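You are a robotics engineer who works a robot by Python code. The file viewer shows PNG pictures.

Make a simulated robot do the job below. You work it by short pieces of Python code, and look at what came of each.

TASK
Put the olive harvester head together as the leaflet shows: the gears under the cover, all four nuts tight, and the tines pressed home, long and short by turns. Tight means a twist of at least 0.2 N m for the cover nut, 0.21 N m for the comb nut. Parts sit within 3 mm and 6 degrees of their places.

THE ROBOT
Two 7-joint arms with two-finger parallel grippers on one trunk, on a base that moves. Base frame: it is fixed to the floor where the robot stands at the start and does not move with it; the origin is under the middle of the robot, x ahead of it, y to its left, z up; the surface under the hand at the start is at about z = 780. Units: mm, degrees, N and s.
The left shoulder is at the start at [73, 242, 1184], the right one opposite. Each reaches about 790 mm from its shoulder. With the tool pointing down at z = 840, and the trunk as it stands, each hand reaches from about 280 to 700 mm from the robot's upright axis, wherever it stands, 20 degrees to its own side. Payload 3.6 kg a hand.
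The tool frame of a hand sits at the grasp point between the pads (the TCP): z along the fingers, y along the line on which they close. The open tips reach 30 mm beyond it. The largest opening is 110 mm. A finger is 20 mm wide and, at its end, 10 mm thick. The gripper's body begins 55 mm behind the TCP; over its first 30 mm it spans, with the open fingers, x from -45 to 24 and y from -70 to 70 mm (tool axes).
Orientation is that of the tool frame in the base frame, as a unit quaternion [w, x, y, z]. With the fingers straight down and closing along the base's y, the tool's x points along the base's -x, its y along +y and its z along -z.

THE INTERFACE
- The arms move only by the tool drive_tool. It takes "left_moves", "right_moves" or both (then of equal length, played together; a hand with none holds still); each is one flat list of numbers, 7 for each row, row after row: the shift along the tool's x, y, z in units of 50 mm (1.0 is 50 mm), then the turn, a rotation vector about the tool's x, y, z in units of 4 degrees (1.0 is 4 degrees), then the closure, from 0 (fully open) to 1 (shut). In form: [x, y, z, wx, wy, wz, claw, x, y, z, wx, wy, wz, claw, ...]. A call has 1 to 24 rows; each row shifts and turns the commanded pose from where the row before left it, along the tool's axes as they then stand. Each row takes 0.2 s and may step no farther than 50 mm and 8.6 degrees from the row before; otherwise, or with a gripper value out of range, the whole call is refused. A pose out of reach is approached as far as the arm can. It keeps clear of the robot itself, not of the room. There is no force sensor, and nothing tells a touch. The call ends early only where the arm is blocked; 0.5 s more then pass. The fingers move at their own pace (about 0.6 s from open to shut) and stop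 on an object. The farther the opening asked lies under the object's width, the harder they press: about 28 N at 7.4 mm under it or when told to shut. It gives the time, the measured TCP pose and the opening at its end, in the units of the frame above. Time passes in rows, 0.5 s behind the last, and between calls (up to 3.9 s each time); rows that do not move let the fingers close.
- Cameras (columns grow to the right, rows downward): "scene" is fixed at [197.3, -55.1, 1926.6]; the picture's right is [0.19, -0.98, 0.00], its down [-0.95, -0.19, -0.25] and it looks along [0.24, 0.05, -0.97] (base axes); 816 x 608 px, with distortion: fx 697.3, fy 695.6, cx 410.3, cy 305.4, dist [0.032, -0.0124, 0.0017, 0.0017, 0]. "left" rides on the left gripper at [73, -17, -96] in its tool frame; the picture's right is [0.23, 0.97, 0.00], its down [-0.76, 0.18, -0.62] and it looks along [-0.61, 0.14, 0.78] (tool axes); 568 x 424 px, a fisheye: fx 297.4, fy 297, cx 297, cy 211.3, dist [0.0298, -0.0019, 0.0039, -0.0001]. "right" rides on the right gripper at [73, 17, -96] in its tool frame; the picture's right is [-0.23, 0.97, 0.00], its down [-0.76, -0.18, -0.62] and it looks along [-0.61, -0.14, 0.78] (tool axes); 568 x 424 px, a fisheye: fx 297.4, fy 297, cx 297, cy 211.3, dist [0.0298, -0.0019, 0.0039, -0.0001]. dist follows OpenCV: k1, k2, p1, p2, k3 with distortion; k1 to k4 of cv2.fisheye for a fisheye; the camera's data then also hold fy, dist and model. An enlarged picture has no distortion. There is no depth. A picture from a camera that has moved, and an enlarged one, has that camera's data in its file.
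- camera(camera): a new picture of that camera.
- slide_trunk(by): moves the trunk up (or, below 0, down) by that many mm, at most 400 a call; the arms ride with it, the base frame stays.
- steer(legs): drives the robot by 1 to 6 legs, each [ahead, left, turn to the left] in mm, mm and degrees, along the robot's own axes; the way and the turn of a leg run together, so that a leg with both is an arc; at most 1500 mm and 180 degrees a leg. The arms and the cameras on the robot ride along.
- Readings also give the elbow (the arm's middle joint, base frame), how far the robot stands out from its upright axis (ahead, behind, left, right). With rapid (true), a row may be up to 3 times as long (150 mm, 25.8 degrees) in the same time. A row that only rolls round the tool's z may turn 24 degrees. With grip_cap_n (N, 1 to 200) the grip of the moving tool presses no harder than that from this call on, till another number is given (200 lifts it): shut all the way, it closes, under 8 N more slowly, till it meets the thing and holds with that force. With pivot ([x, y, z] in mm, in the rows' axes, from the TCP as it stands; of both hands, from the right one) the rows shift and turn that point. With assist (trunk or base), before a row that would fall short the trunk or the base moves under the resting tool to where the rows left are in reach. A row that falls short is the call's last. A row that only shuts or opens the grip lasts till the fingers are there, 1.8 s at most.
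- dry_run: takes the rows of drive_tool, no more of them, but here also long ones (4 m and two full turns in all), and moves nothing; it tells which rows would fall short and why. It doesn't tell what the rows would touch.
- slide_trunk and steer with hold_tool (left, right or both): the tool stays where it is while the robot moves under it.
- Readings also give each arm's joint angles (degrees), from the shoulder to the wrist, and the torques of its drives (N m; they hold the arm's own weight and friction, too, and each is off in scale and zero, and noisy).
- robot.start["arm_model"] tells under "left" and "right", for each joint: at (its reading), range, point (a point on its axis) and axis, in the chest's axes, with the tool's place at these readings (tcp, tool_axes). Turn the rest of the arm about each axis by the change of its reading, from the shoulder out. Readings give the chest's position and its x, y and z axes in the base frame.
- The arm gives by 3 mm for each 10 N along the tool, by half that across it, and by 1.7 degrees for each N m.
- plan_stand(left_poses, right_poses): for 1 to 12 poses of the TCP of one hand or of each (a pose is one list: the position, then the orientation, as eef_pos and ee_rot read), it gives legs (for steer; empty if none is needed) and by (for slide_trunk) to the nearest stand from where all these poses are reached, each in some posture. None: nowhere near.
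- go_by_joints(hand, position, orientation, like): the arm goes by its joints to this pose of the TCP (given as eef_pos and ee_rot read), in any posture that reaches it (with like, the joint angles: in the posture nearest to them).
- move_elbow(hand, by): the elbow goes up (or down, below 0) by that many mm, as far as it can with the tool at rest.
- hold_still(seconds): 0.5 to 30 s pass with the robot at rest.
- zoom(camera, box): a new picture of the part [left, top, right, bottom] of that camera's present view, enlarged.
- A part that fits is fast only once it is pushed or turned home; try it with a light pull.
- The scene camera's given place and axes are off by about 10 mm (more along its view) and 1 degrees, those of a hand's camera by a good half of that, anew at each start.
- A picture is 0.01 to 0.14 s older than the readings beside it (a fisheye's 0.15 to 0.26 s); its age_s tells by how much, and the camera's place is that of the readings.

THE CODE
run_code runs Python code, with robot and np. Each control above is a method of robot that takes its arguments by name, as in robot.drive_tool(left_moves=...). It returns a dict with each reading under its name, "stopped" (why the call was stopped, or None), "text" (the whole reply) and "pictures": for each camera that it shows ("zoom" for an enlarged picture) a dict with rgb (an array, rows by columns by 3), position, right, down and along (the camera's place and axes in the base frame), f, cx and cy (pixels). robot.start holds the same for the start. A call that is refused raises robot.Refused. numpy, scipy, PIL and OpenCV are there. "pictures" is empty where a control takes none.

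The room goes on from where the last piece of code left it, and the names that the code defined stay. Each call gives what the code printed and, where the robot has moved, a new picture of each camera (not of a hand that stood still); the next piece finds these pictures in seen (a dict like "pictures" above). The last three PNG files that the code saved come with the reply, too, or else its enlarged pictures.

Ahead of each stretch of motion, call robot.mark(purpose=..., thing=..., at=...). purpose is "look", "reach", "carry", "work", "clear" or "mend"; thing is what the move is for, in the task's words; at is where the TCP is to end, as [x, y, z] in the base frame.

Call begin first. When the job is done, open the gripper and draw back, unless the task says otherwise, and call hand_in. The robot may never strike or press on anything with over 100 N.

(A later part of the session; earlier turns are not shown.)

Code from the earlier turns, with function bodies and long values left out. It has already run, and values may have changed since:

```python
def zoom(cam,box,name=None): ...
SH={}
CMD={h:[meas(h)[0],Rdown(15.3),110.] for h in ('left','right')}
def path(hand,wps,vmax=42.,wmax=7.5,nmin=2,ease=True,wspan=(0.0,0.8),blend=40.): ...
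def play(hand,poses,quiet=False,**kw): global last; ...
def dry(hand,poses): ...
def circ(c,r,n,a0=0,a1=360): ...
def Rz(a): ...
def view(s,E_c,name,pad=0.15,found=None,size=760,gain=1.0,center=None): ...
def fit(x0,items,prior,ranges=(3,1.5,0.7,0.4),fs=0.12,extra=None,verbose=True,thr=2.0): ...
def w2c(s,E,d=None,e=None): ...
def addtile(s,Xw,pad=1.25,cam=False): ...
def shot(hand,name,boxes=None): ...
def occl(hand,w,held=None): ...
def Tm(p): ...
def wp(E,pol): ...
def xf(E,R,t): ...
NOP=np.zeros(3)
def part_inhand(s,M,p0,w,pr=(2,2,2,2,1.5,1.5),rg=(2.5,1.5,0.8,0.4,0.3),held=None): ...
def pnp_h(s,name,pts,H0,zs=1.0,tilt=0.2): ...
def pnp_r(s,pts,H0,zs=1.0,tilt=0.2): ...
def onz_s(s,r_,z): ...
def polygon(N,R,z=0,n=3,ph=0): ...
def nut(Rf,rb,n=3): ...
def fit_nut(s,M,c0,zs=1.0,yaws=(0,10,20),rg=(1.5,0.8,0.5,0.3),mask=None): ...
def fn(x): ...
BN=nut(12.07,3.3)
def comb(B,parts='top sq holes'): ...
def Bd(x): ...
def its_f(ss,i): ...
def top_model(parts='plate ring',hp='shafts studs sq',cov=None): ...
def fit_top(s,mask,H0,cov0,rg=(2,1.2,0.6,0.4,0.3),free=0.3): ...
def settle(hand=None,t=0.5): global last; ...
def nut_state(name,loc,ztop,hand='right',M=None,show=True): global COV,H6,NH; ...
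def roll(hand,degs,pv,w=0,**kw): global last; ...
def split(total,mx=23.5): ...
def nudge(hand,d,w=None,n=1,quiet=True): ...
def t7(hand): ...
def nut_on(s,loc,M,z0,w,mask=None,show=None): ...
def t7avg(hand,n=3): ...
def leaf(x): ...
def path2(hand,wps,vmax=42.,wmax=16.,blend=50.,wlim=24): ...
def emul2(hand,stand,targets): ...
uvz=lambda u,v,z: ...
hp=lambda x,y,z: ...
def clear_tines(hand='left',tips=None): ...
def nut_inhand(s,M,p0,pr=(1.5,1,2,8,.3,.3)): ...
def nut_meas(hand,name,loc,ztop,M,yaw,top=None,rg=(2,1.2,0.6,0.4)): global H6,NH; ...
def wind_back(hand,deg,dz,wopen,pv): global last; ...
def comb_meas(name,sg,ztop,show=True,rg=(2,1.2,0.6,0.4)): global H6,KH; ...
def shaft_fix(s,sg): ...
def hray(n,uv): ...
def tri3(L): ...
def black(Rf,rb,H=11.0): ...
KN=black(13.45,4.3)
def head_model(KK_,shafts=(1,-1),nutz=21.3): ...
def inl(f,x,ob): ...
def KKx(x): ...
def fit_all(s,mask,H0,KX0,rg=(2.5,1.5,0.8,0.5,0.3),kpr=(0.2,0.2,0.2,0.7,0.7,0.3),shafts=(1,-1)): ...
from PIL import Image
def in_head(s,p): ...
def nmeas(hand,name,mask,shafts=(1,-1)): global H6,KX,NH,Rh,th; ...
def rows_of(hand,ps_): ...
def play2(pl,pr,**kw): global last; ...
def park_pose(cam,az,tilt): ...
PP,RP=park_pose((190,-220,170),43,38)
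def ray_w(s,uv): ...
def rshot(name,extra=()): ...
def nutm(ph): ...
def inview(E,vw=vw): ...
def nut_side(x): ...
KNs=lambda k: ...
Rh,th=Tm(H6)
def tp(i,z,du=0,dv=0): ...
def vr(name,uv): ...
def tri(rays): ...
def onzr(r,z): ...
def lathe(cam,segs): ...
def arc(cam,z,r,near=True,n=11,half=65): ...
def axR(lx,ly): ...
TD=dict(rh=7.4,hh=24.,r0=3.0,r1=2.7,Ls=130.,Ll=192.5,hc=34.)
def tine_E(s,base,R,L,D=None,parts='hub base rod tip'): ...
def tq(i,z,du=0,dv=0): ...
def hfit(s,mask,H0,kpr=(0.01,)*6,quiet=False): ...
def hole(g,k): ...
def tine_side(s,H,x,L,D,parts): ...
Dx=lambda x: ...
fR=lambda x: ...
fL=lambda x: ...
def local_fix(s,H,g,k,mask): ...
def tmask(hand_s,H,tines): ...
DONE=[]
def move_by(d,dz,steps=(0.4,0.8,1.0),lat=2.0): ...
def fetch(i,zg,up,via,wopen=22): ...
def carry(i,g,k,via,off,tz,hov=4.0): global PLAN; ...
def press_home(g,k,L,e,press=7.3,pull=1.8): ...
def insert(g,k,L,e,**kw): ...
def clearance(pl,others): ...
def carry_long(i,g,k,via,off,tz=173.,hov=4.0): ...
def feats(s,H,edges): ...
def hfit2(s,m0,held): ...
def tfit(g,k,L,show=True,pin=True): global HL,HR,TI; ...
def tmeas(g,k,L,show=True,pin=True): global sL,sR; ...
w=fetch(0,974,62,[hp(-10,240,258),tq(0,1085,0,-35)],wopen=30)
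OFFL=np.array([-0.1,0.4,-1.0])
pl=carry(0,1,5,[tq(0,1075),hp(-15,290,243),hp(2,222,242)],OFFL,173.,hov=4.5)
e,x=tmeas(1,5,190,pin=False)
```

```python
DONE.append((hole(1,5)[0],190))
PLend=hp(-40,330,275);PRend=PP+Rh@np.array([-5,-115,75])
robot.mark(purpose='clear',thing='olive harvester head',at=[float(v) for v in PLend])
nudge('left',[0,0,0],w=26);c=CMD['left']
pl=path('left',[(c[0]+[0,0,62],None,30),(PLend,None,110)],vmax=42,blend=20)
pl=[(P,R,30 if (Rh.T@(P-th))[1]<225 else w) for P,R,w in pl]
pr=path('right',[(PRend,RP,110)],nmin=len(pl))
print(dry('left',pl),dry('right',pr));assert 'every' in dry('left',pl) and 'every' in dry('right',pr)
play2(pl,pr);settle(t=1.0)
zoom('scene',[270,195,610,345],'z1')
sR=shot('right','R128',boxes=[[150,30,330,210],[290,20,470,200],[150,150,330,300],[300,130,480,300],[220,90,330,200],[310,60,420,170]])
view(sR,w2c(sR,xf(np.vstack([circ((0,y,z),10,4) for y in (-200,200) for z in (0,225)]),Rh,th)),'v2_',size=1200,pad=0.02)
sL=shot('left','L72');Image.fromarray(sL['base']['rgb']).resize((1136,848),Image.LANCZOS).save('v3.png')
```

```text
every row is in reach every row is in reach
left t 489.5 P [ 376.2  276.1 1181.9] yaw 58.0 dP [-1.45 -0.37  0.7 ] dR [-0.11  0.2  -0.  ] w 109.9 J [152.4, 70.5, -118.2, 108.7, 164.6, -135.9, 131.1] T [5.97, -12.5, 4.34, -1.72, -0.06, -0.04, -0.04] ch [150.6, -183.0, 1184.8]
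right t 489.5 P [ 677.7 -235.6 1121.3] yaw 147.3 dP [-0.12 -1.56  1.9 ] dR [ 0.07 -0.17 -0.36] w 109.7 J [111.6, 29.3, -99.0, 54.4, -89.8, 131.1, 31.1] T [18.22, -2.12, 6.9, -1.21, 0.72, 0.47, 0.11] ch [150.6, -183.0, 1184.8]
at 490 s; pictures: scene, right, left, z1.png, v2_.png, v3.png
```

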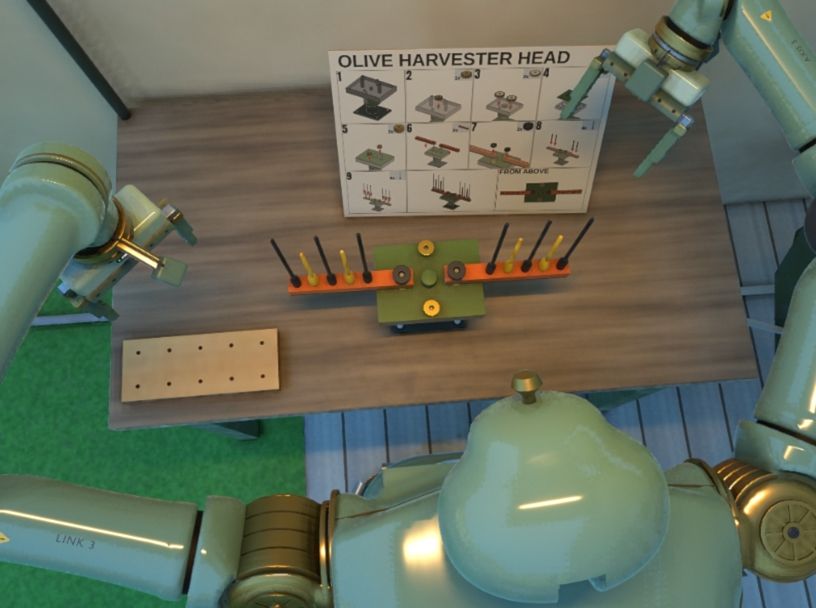

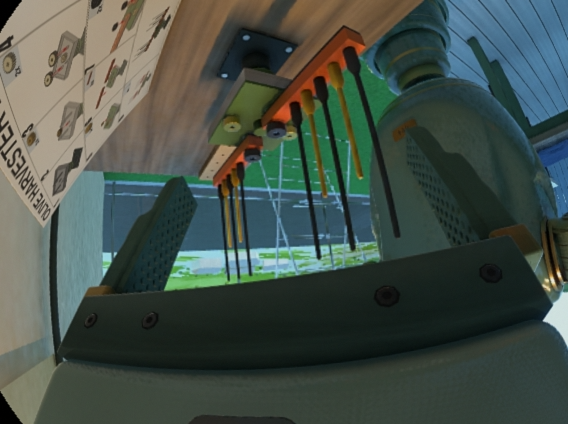

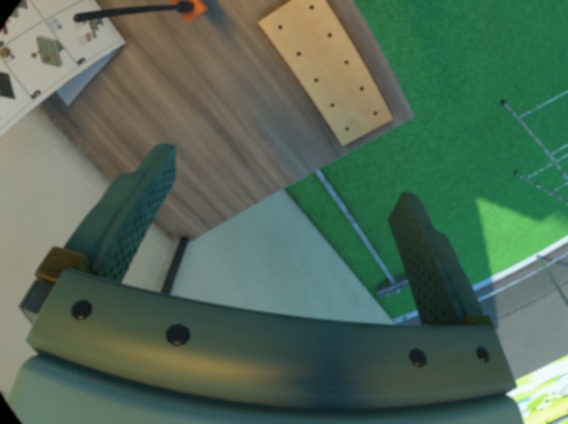

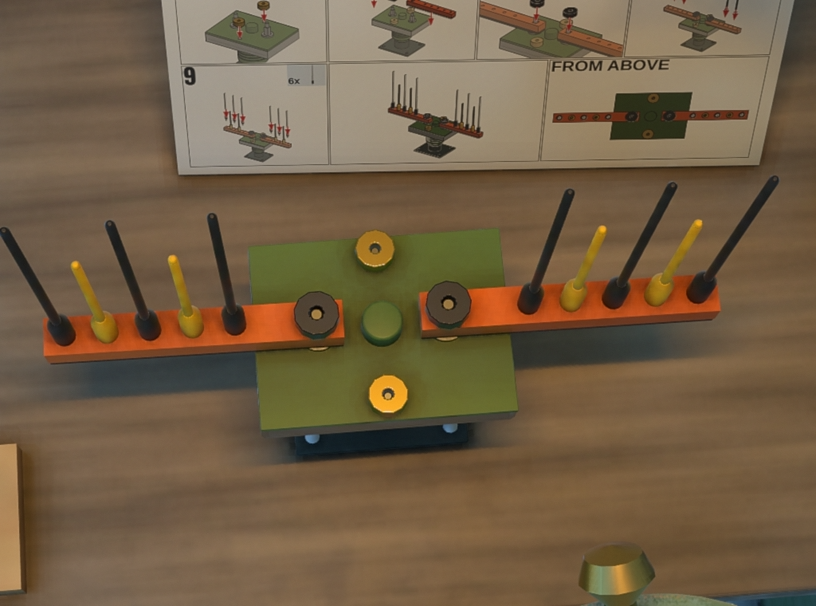

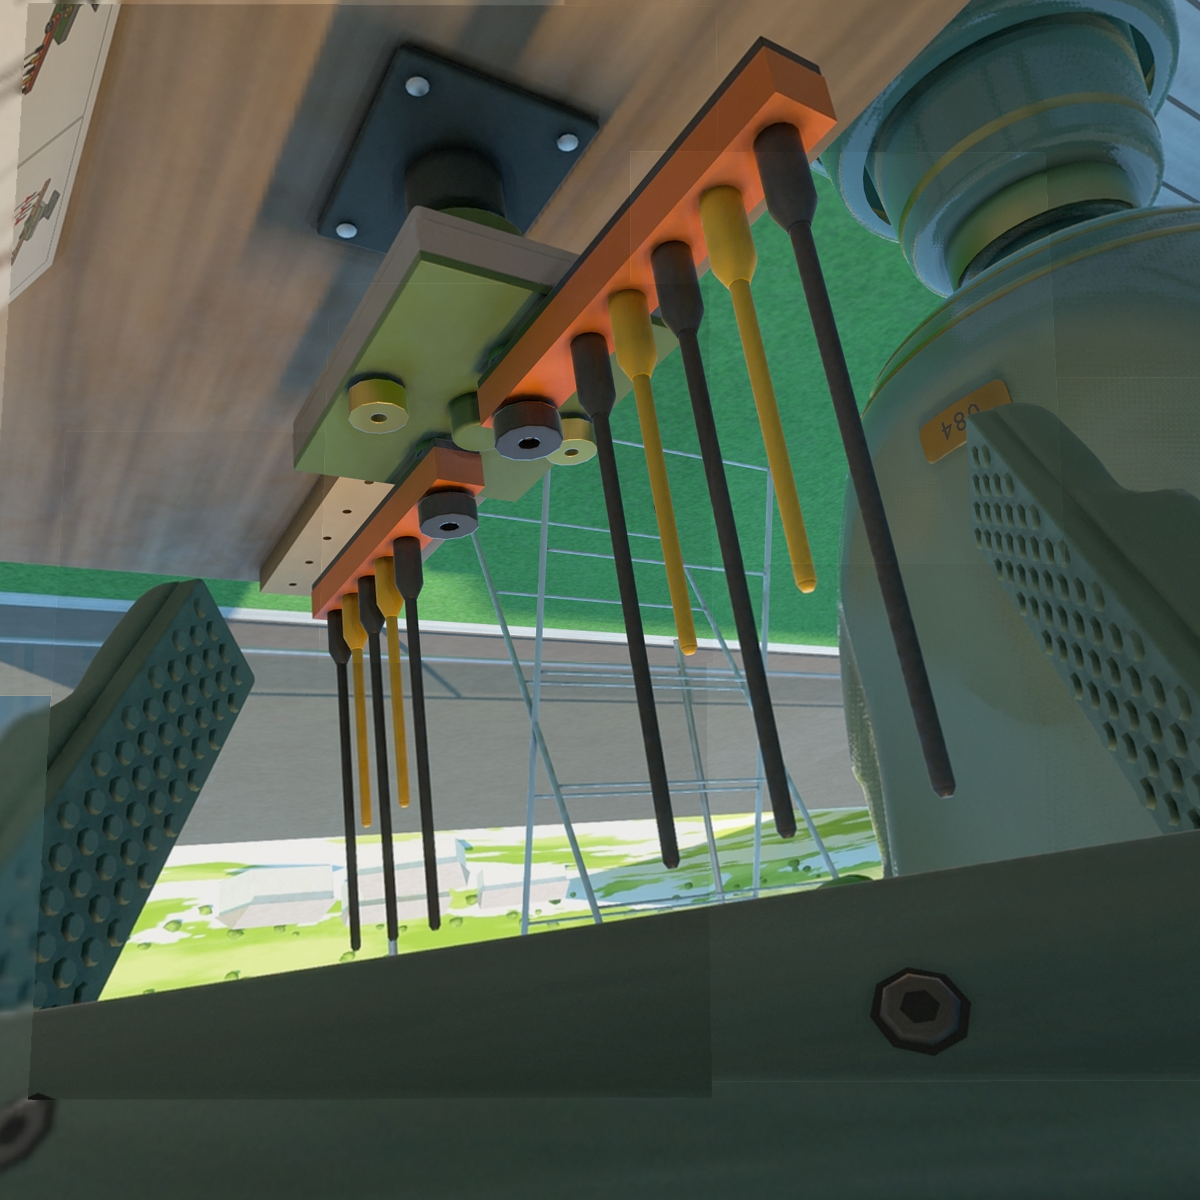

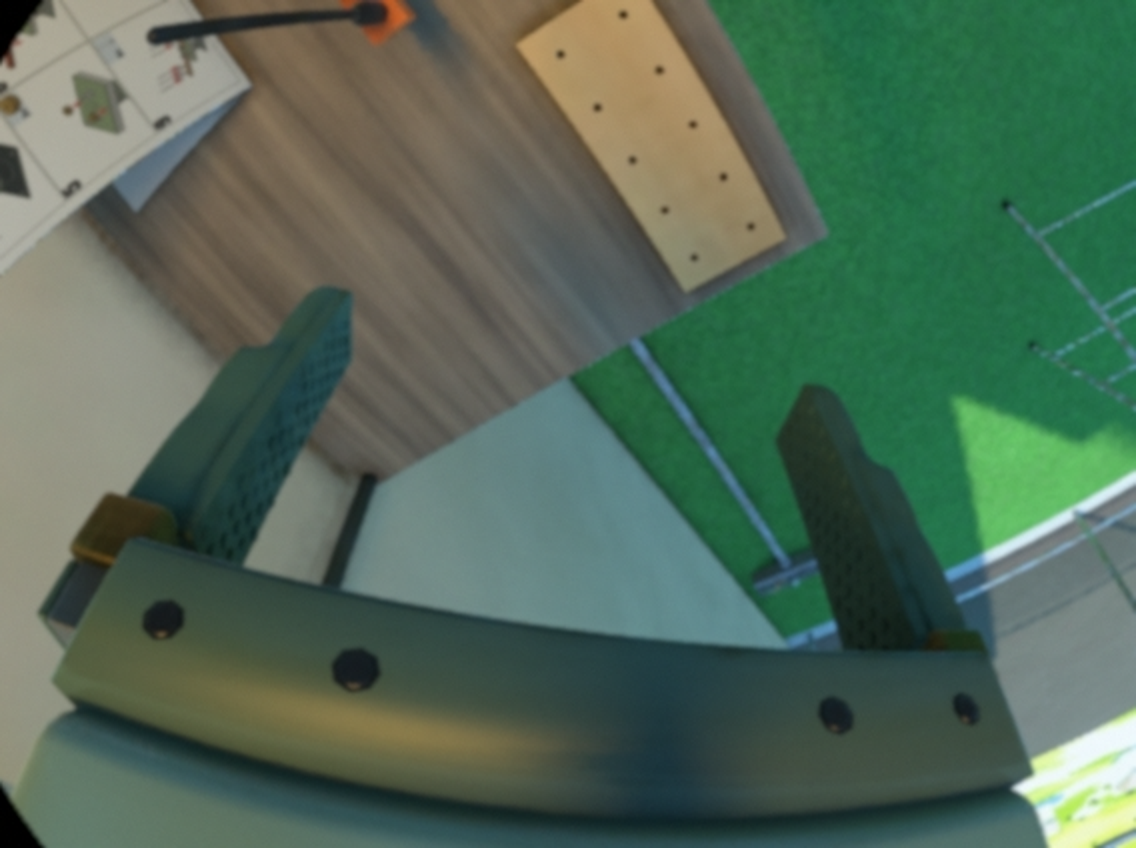

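```python
m110=occl('right',110)
H,sc=hfit2(sR,m110,[]);print(H,sc)
for c in ((0,40,45),(0,-40,45),(47,0,20),(-47,0,20)): addtile(sR,xf(circ(c,18,8),*Tm(H)))
def phase(s,H,M,c,mask=None):
    best=None
    for y in (0,7.5,15,22.5):
        f=lambda x:w2c(s,xf(xf(M,Rz(x[3]),x[:3]),*Tm(H)))
        x,sd,obs=fit(np.r_[c,y],[(s,f)+((mask,) if mask else ())],[0.5,0.5,0.6,8],ranges=(1.0,0.7,0.45),verbose=False)
        I,Mm,N,D,Zc=obs[0];X=f(x)[I,:3];rr=np.abs(((X[:,:2]/X[:,2:]-Mm)*N).sum(1)*Zc*Zc/D);k=np.exp(-(rr/0.12)**2).sum()
        if best is None or k>best[0]: best=(k,x,len(rr))
    return np.r_[best[1][:3],best[1][3]%30],int(best[0]),best[2]
for nm,M,c,ref in (('black R',KN,(0,-40,48.3),16.0),('black L',KN,(0,40,48.3),2.4),('brass far',BN,(47.2,0,21.3),None),('brass near',BN,(-47.2,0,21.3),None)):
    print(nm,'now',phase(sR,H,M,np.array(c,float)),'when tightened',ref)
    for n in ('R71','L17','L22','L58'):
        if nm.startswith('brass') or n=='L58': print('    ',n,phase(SH[n],SH[n]['H'],M,np.array(c,float),occl(SH[n]['hand'],26 if n!='L58' else 6)))
for j,(b,L) in enumerate(DONE):
    oth=tmask(sR,H,[t for i,t in enumerate(DONE) if i!=j]);addtile(sR,xf(circ(b+[0,0,20],25,8),*Tm(H)))
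    f=lambda x:tine_side(sR,H,np.r_[b[:2],x],L-8,TD,'hub cone base joint rod')
    x,sd,obs=fit(np.r_[b[2],0,0],[(sR,f,lambda E:m110(E)&oth(E))],[1,0.7,0.7],ranges=(1.5,0.8,0.5),verbose=False);print('tine y %.0f'%b[1],L,'gap %.2f'%(x[0]-b[2]),'lean',x[1:])
zoom('scene',[415,165,595,215],'z1')
```

```text
[498.96 -33.58 905.96  14.76  -0.1    0.05] [202, 202, 202, 201, 201, 202]
black R now (array([  0.04, -40.26,  47.57,  13.84]), 26, 54) when tightened 16.0
     L58 (array([ -0.03, -40.48,  48.17,  17.27]), 31, 54)
black L now (array([ 0.16, 39.84, 47.57, 16.54]), 24, 53) when tightened 2.4
     L58 (array([ 0.11, 39.5 , 47.68,  1.39]), 18, 54)
brass far now (array([47.09, -0.07, 21.35,  7.88]), 37, 54) when tightened None
     R71 (array([47.18, -0.02, 21.16,  7.32]), 27, 46)
     L17 (array([47.04, -0.08, 21.39,  7.82]), 37, 54)
     L22 (array([47.26,  0.04, 21.74, 10.48]), 33, 50)
     L58 (array([47.34, -0.07, 21.33, 22.23]), 2, 4)
brass near now (array([-47.14,   0.07,  21.42,  22.67]), 27, 48) when tightened None
     R71 (array([-46.96,  -0.19,  21.2 ,  23.59]), 49, 54)
     L17 (array([-47.03,  -0.2 ,  20.9 ,  23.78]), 26, 54)
     L22 (array([-47.18,  -0.22,  21.24,   0.81]), 25, 45)
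     L58 (array([-46.85,   0.01,  21.18,  24.84]), 38, 54)
tine y -168 129 gap 0.30 lean [ 0.25 -0.07]
tine y -116 129 gap 0.26 lean [0.08 0.01]
tine y 116 129 gap 0.18 lean [-0.05  0.11]
tine y 168 129 gap 0.14 lean [-0.09  0.08]
tine y -194 190 gap 0.29 lean [ 0.24 -0.17]
tine y -142 190 gap 0.26 lean [ 0.01 -0.01]
tine y -90 190 gap 0.39 lean [-0.06  0.06]
tine y 90 190 gap 0.12 lean [0.15 0.09]
tine y 142 190 gap 0.11 lean [-0.14  0.02]
tine y 194 190 gap 0.03 lean [-0.12 -0.02]
at 490 s; pictures: z1.png
```

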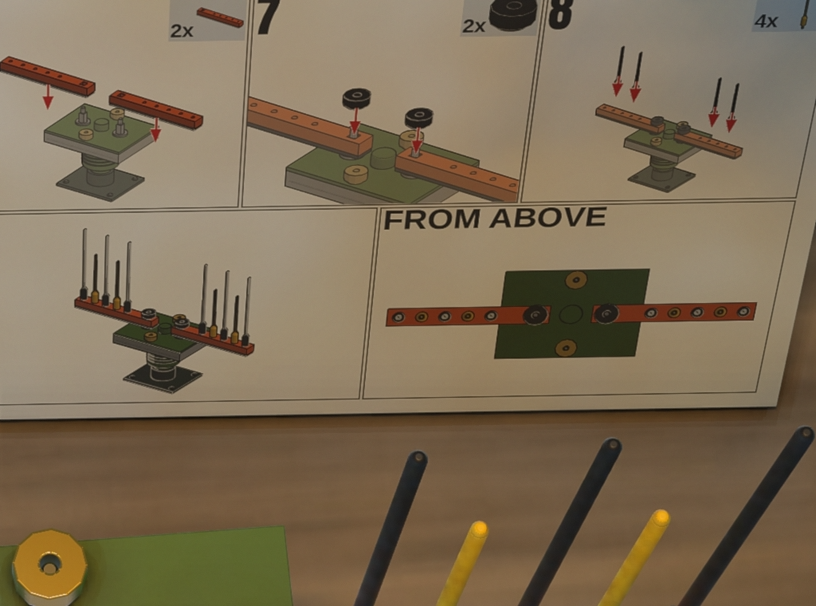

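```python
ims=[]
for n in ('R82','R127','R128'):
    s_=SH[n];row=[]
    for c,ph_ in (((0,40,47.7),2.4),((0,-40,47.7),16.0)):
        a=np.radians(ph_+30*np.arange(12));Vx=np.c_[c[0]+14*np.cos(a),c[1]+14*np.sin(a),np.full(12,c[2]),np.zeros((12,2)),np.ones(12)]
        E=w2c(s_,xf(wp(Vx,NOP),*Tm(s_['H'])));view(s_,E,'tmpv',size=450,pad=0.35,gain=1.5);row.append(np.array(Image.open('tmpv.png')))
    ims.append(np.vstack(row))
Image.fromarray(np.hstack(ims)).save('v1.png')
zoom('scene',[385,250,475,295],'z1')
```

```text
at 490 s; pictures: tmpv.png, v1.png, z1.png
```

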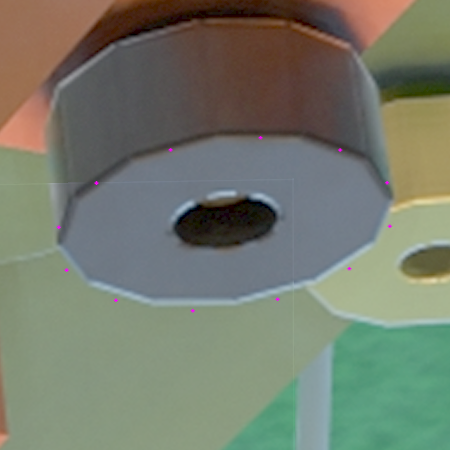

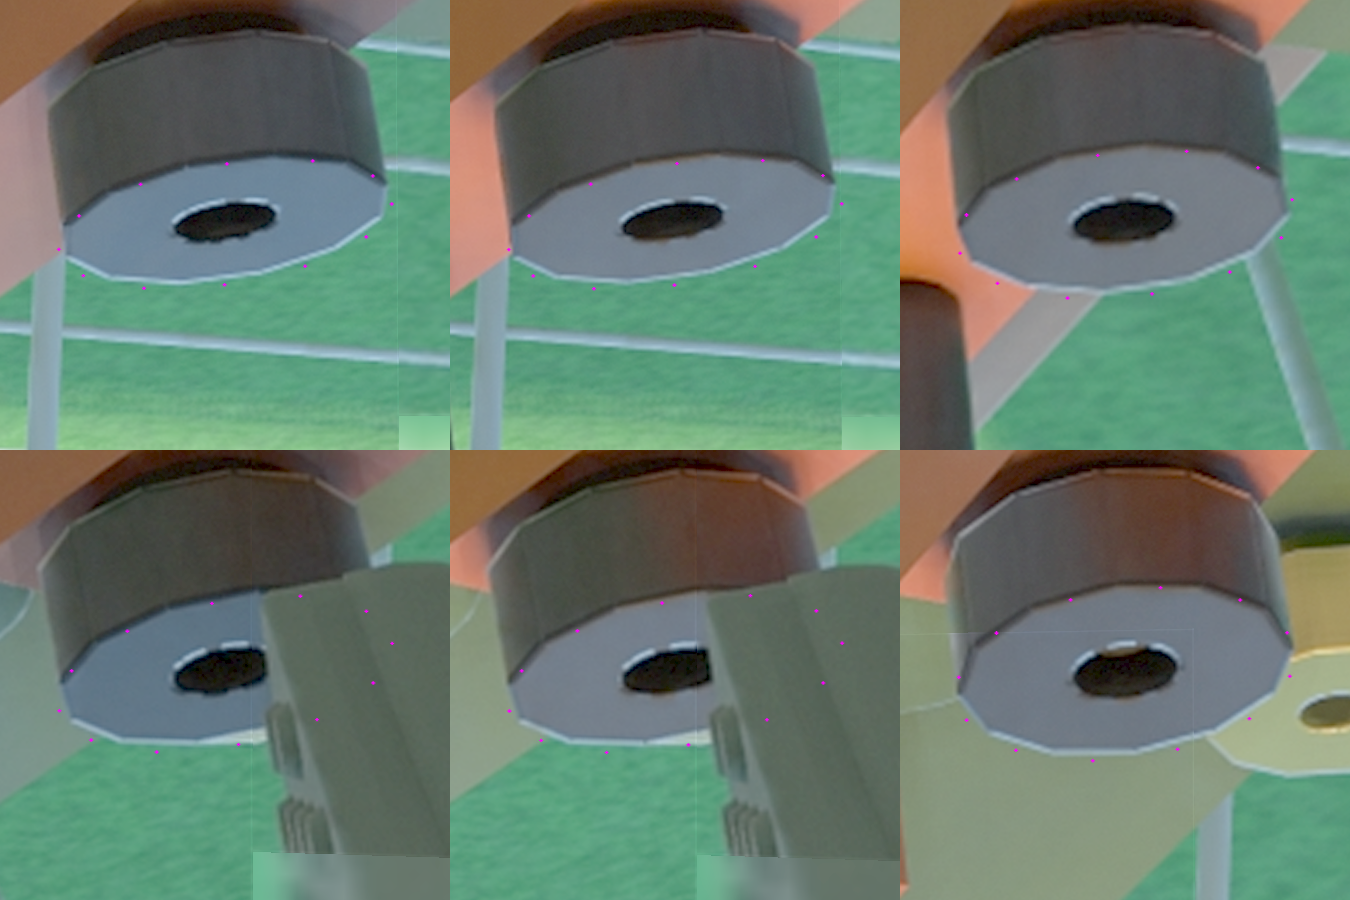

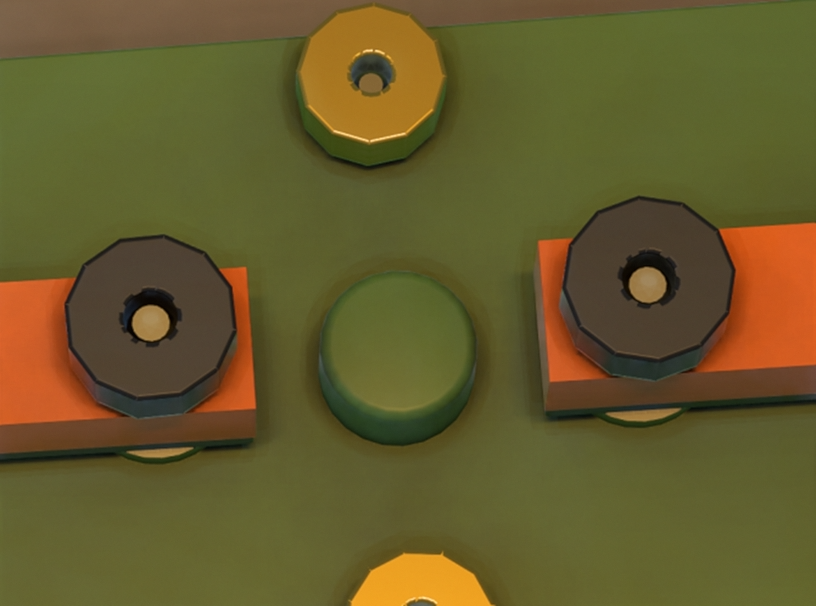

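Request:
hand_in()

```text
Handed in.
```

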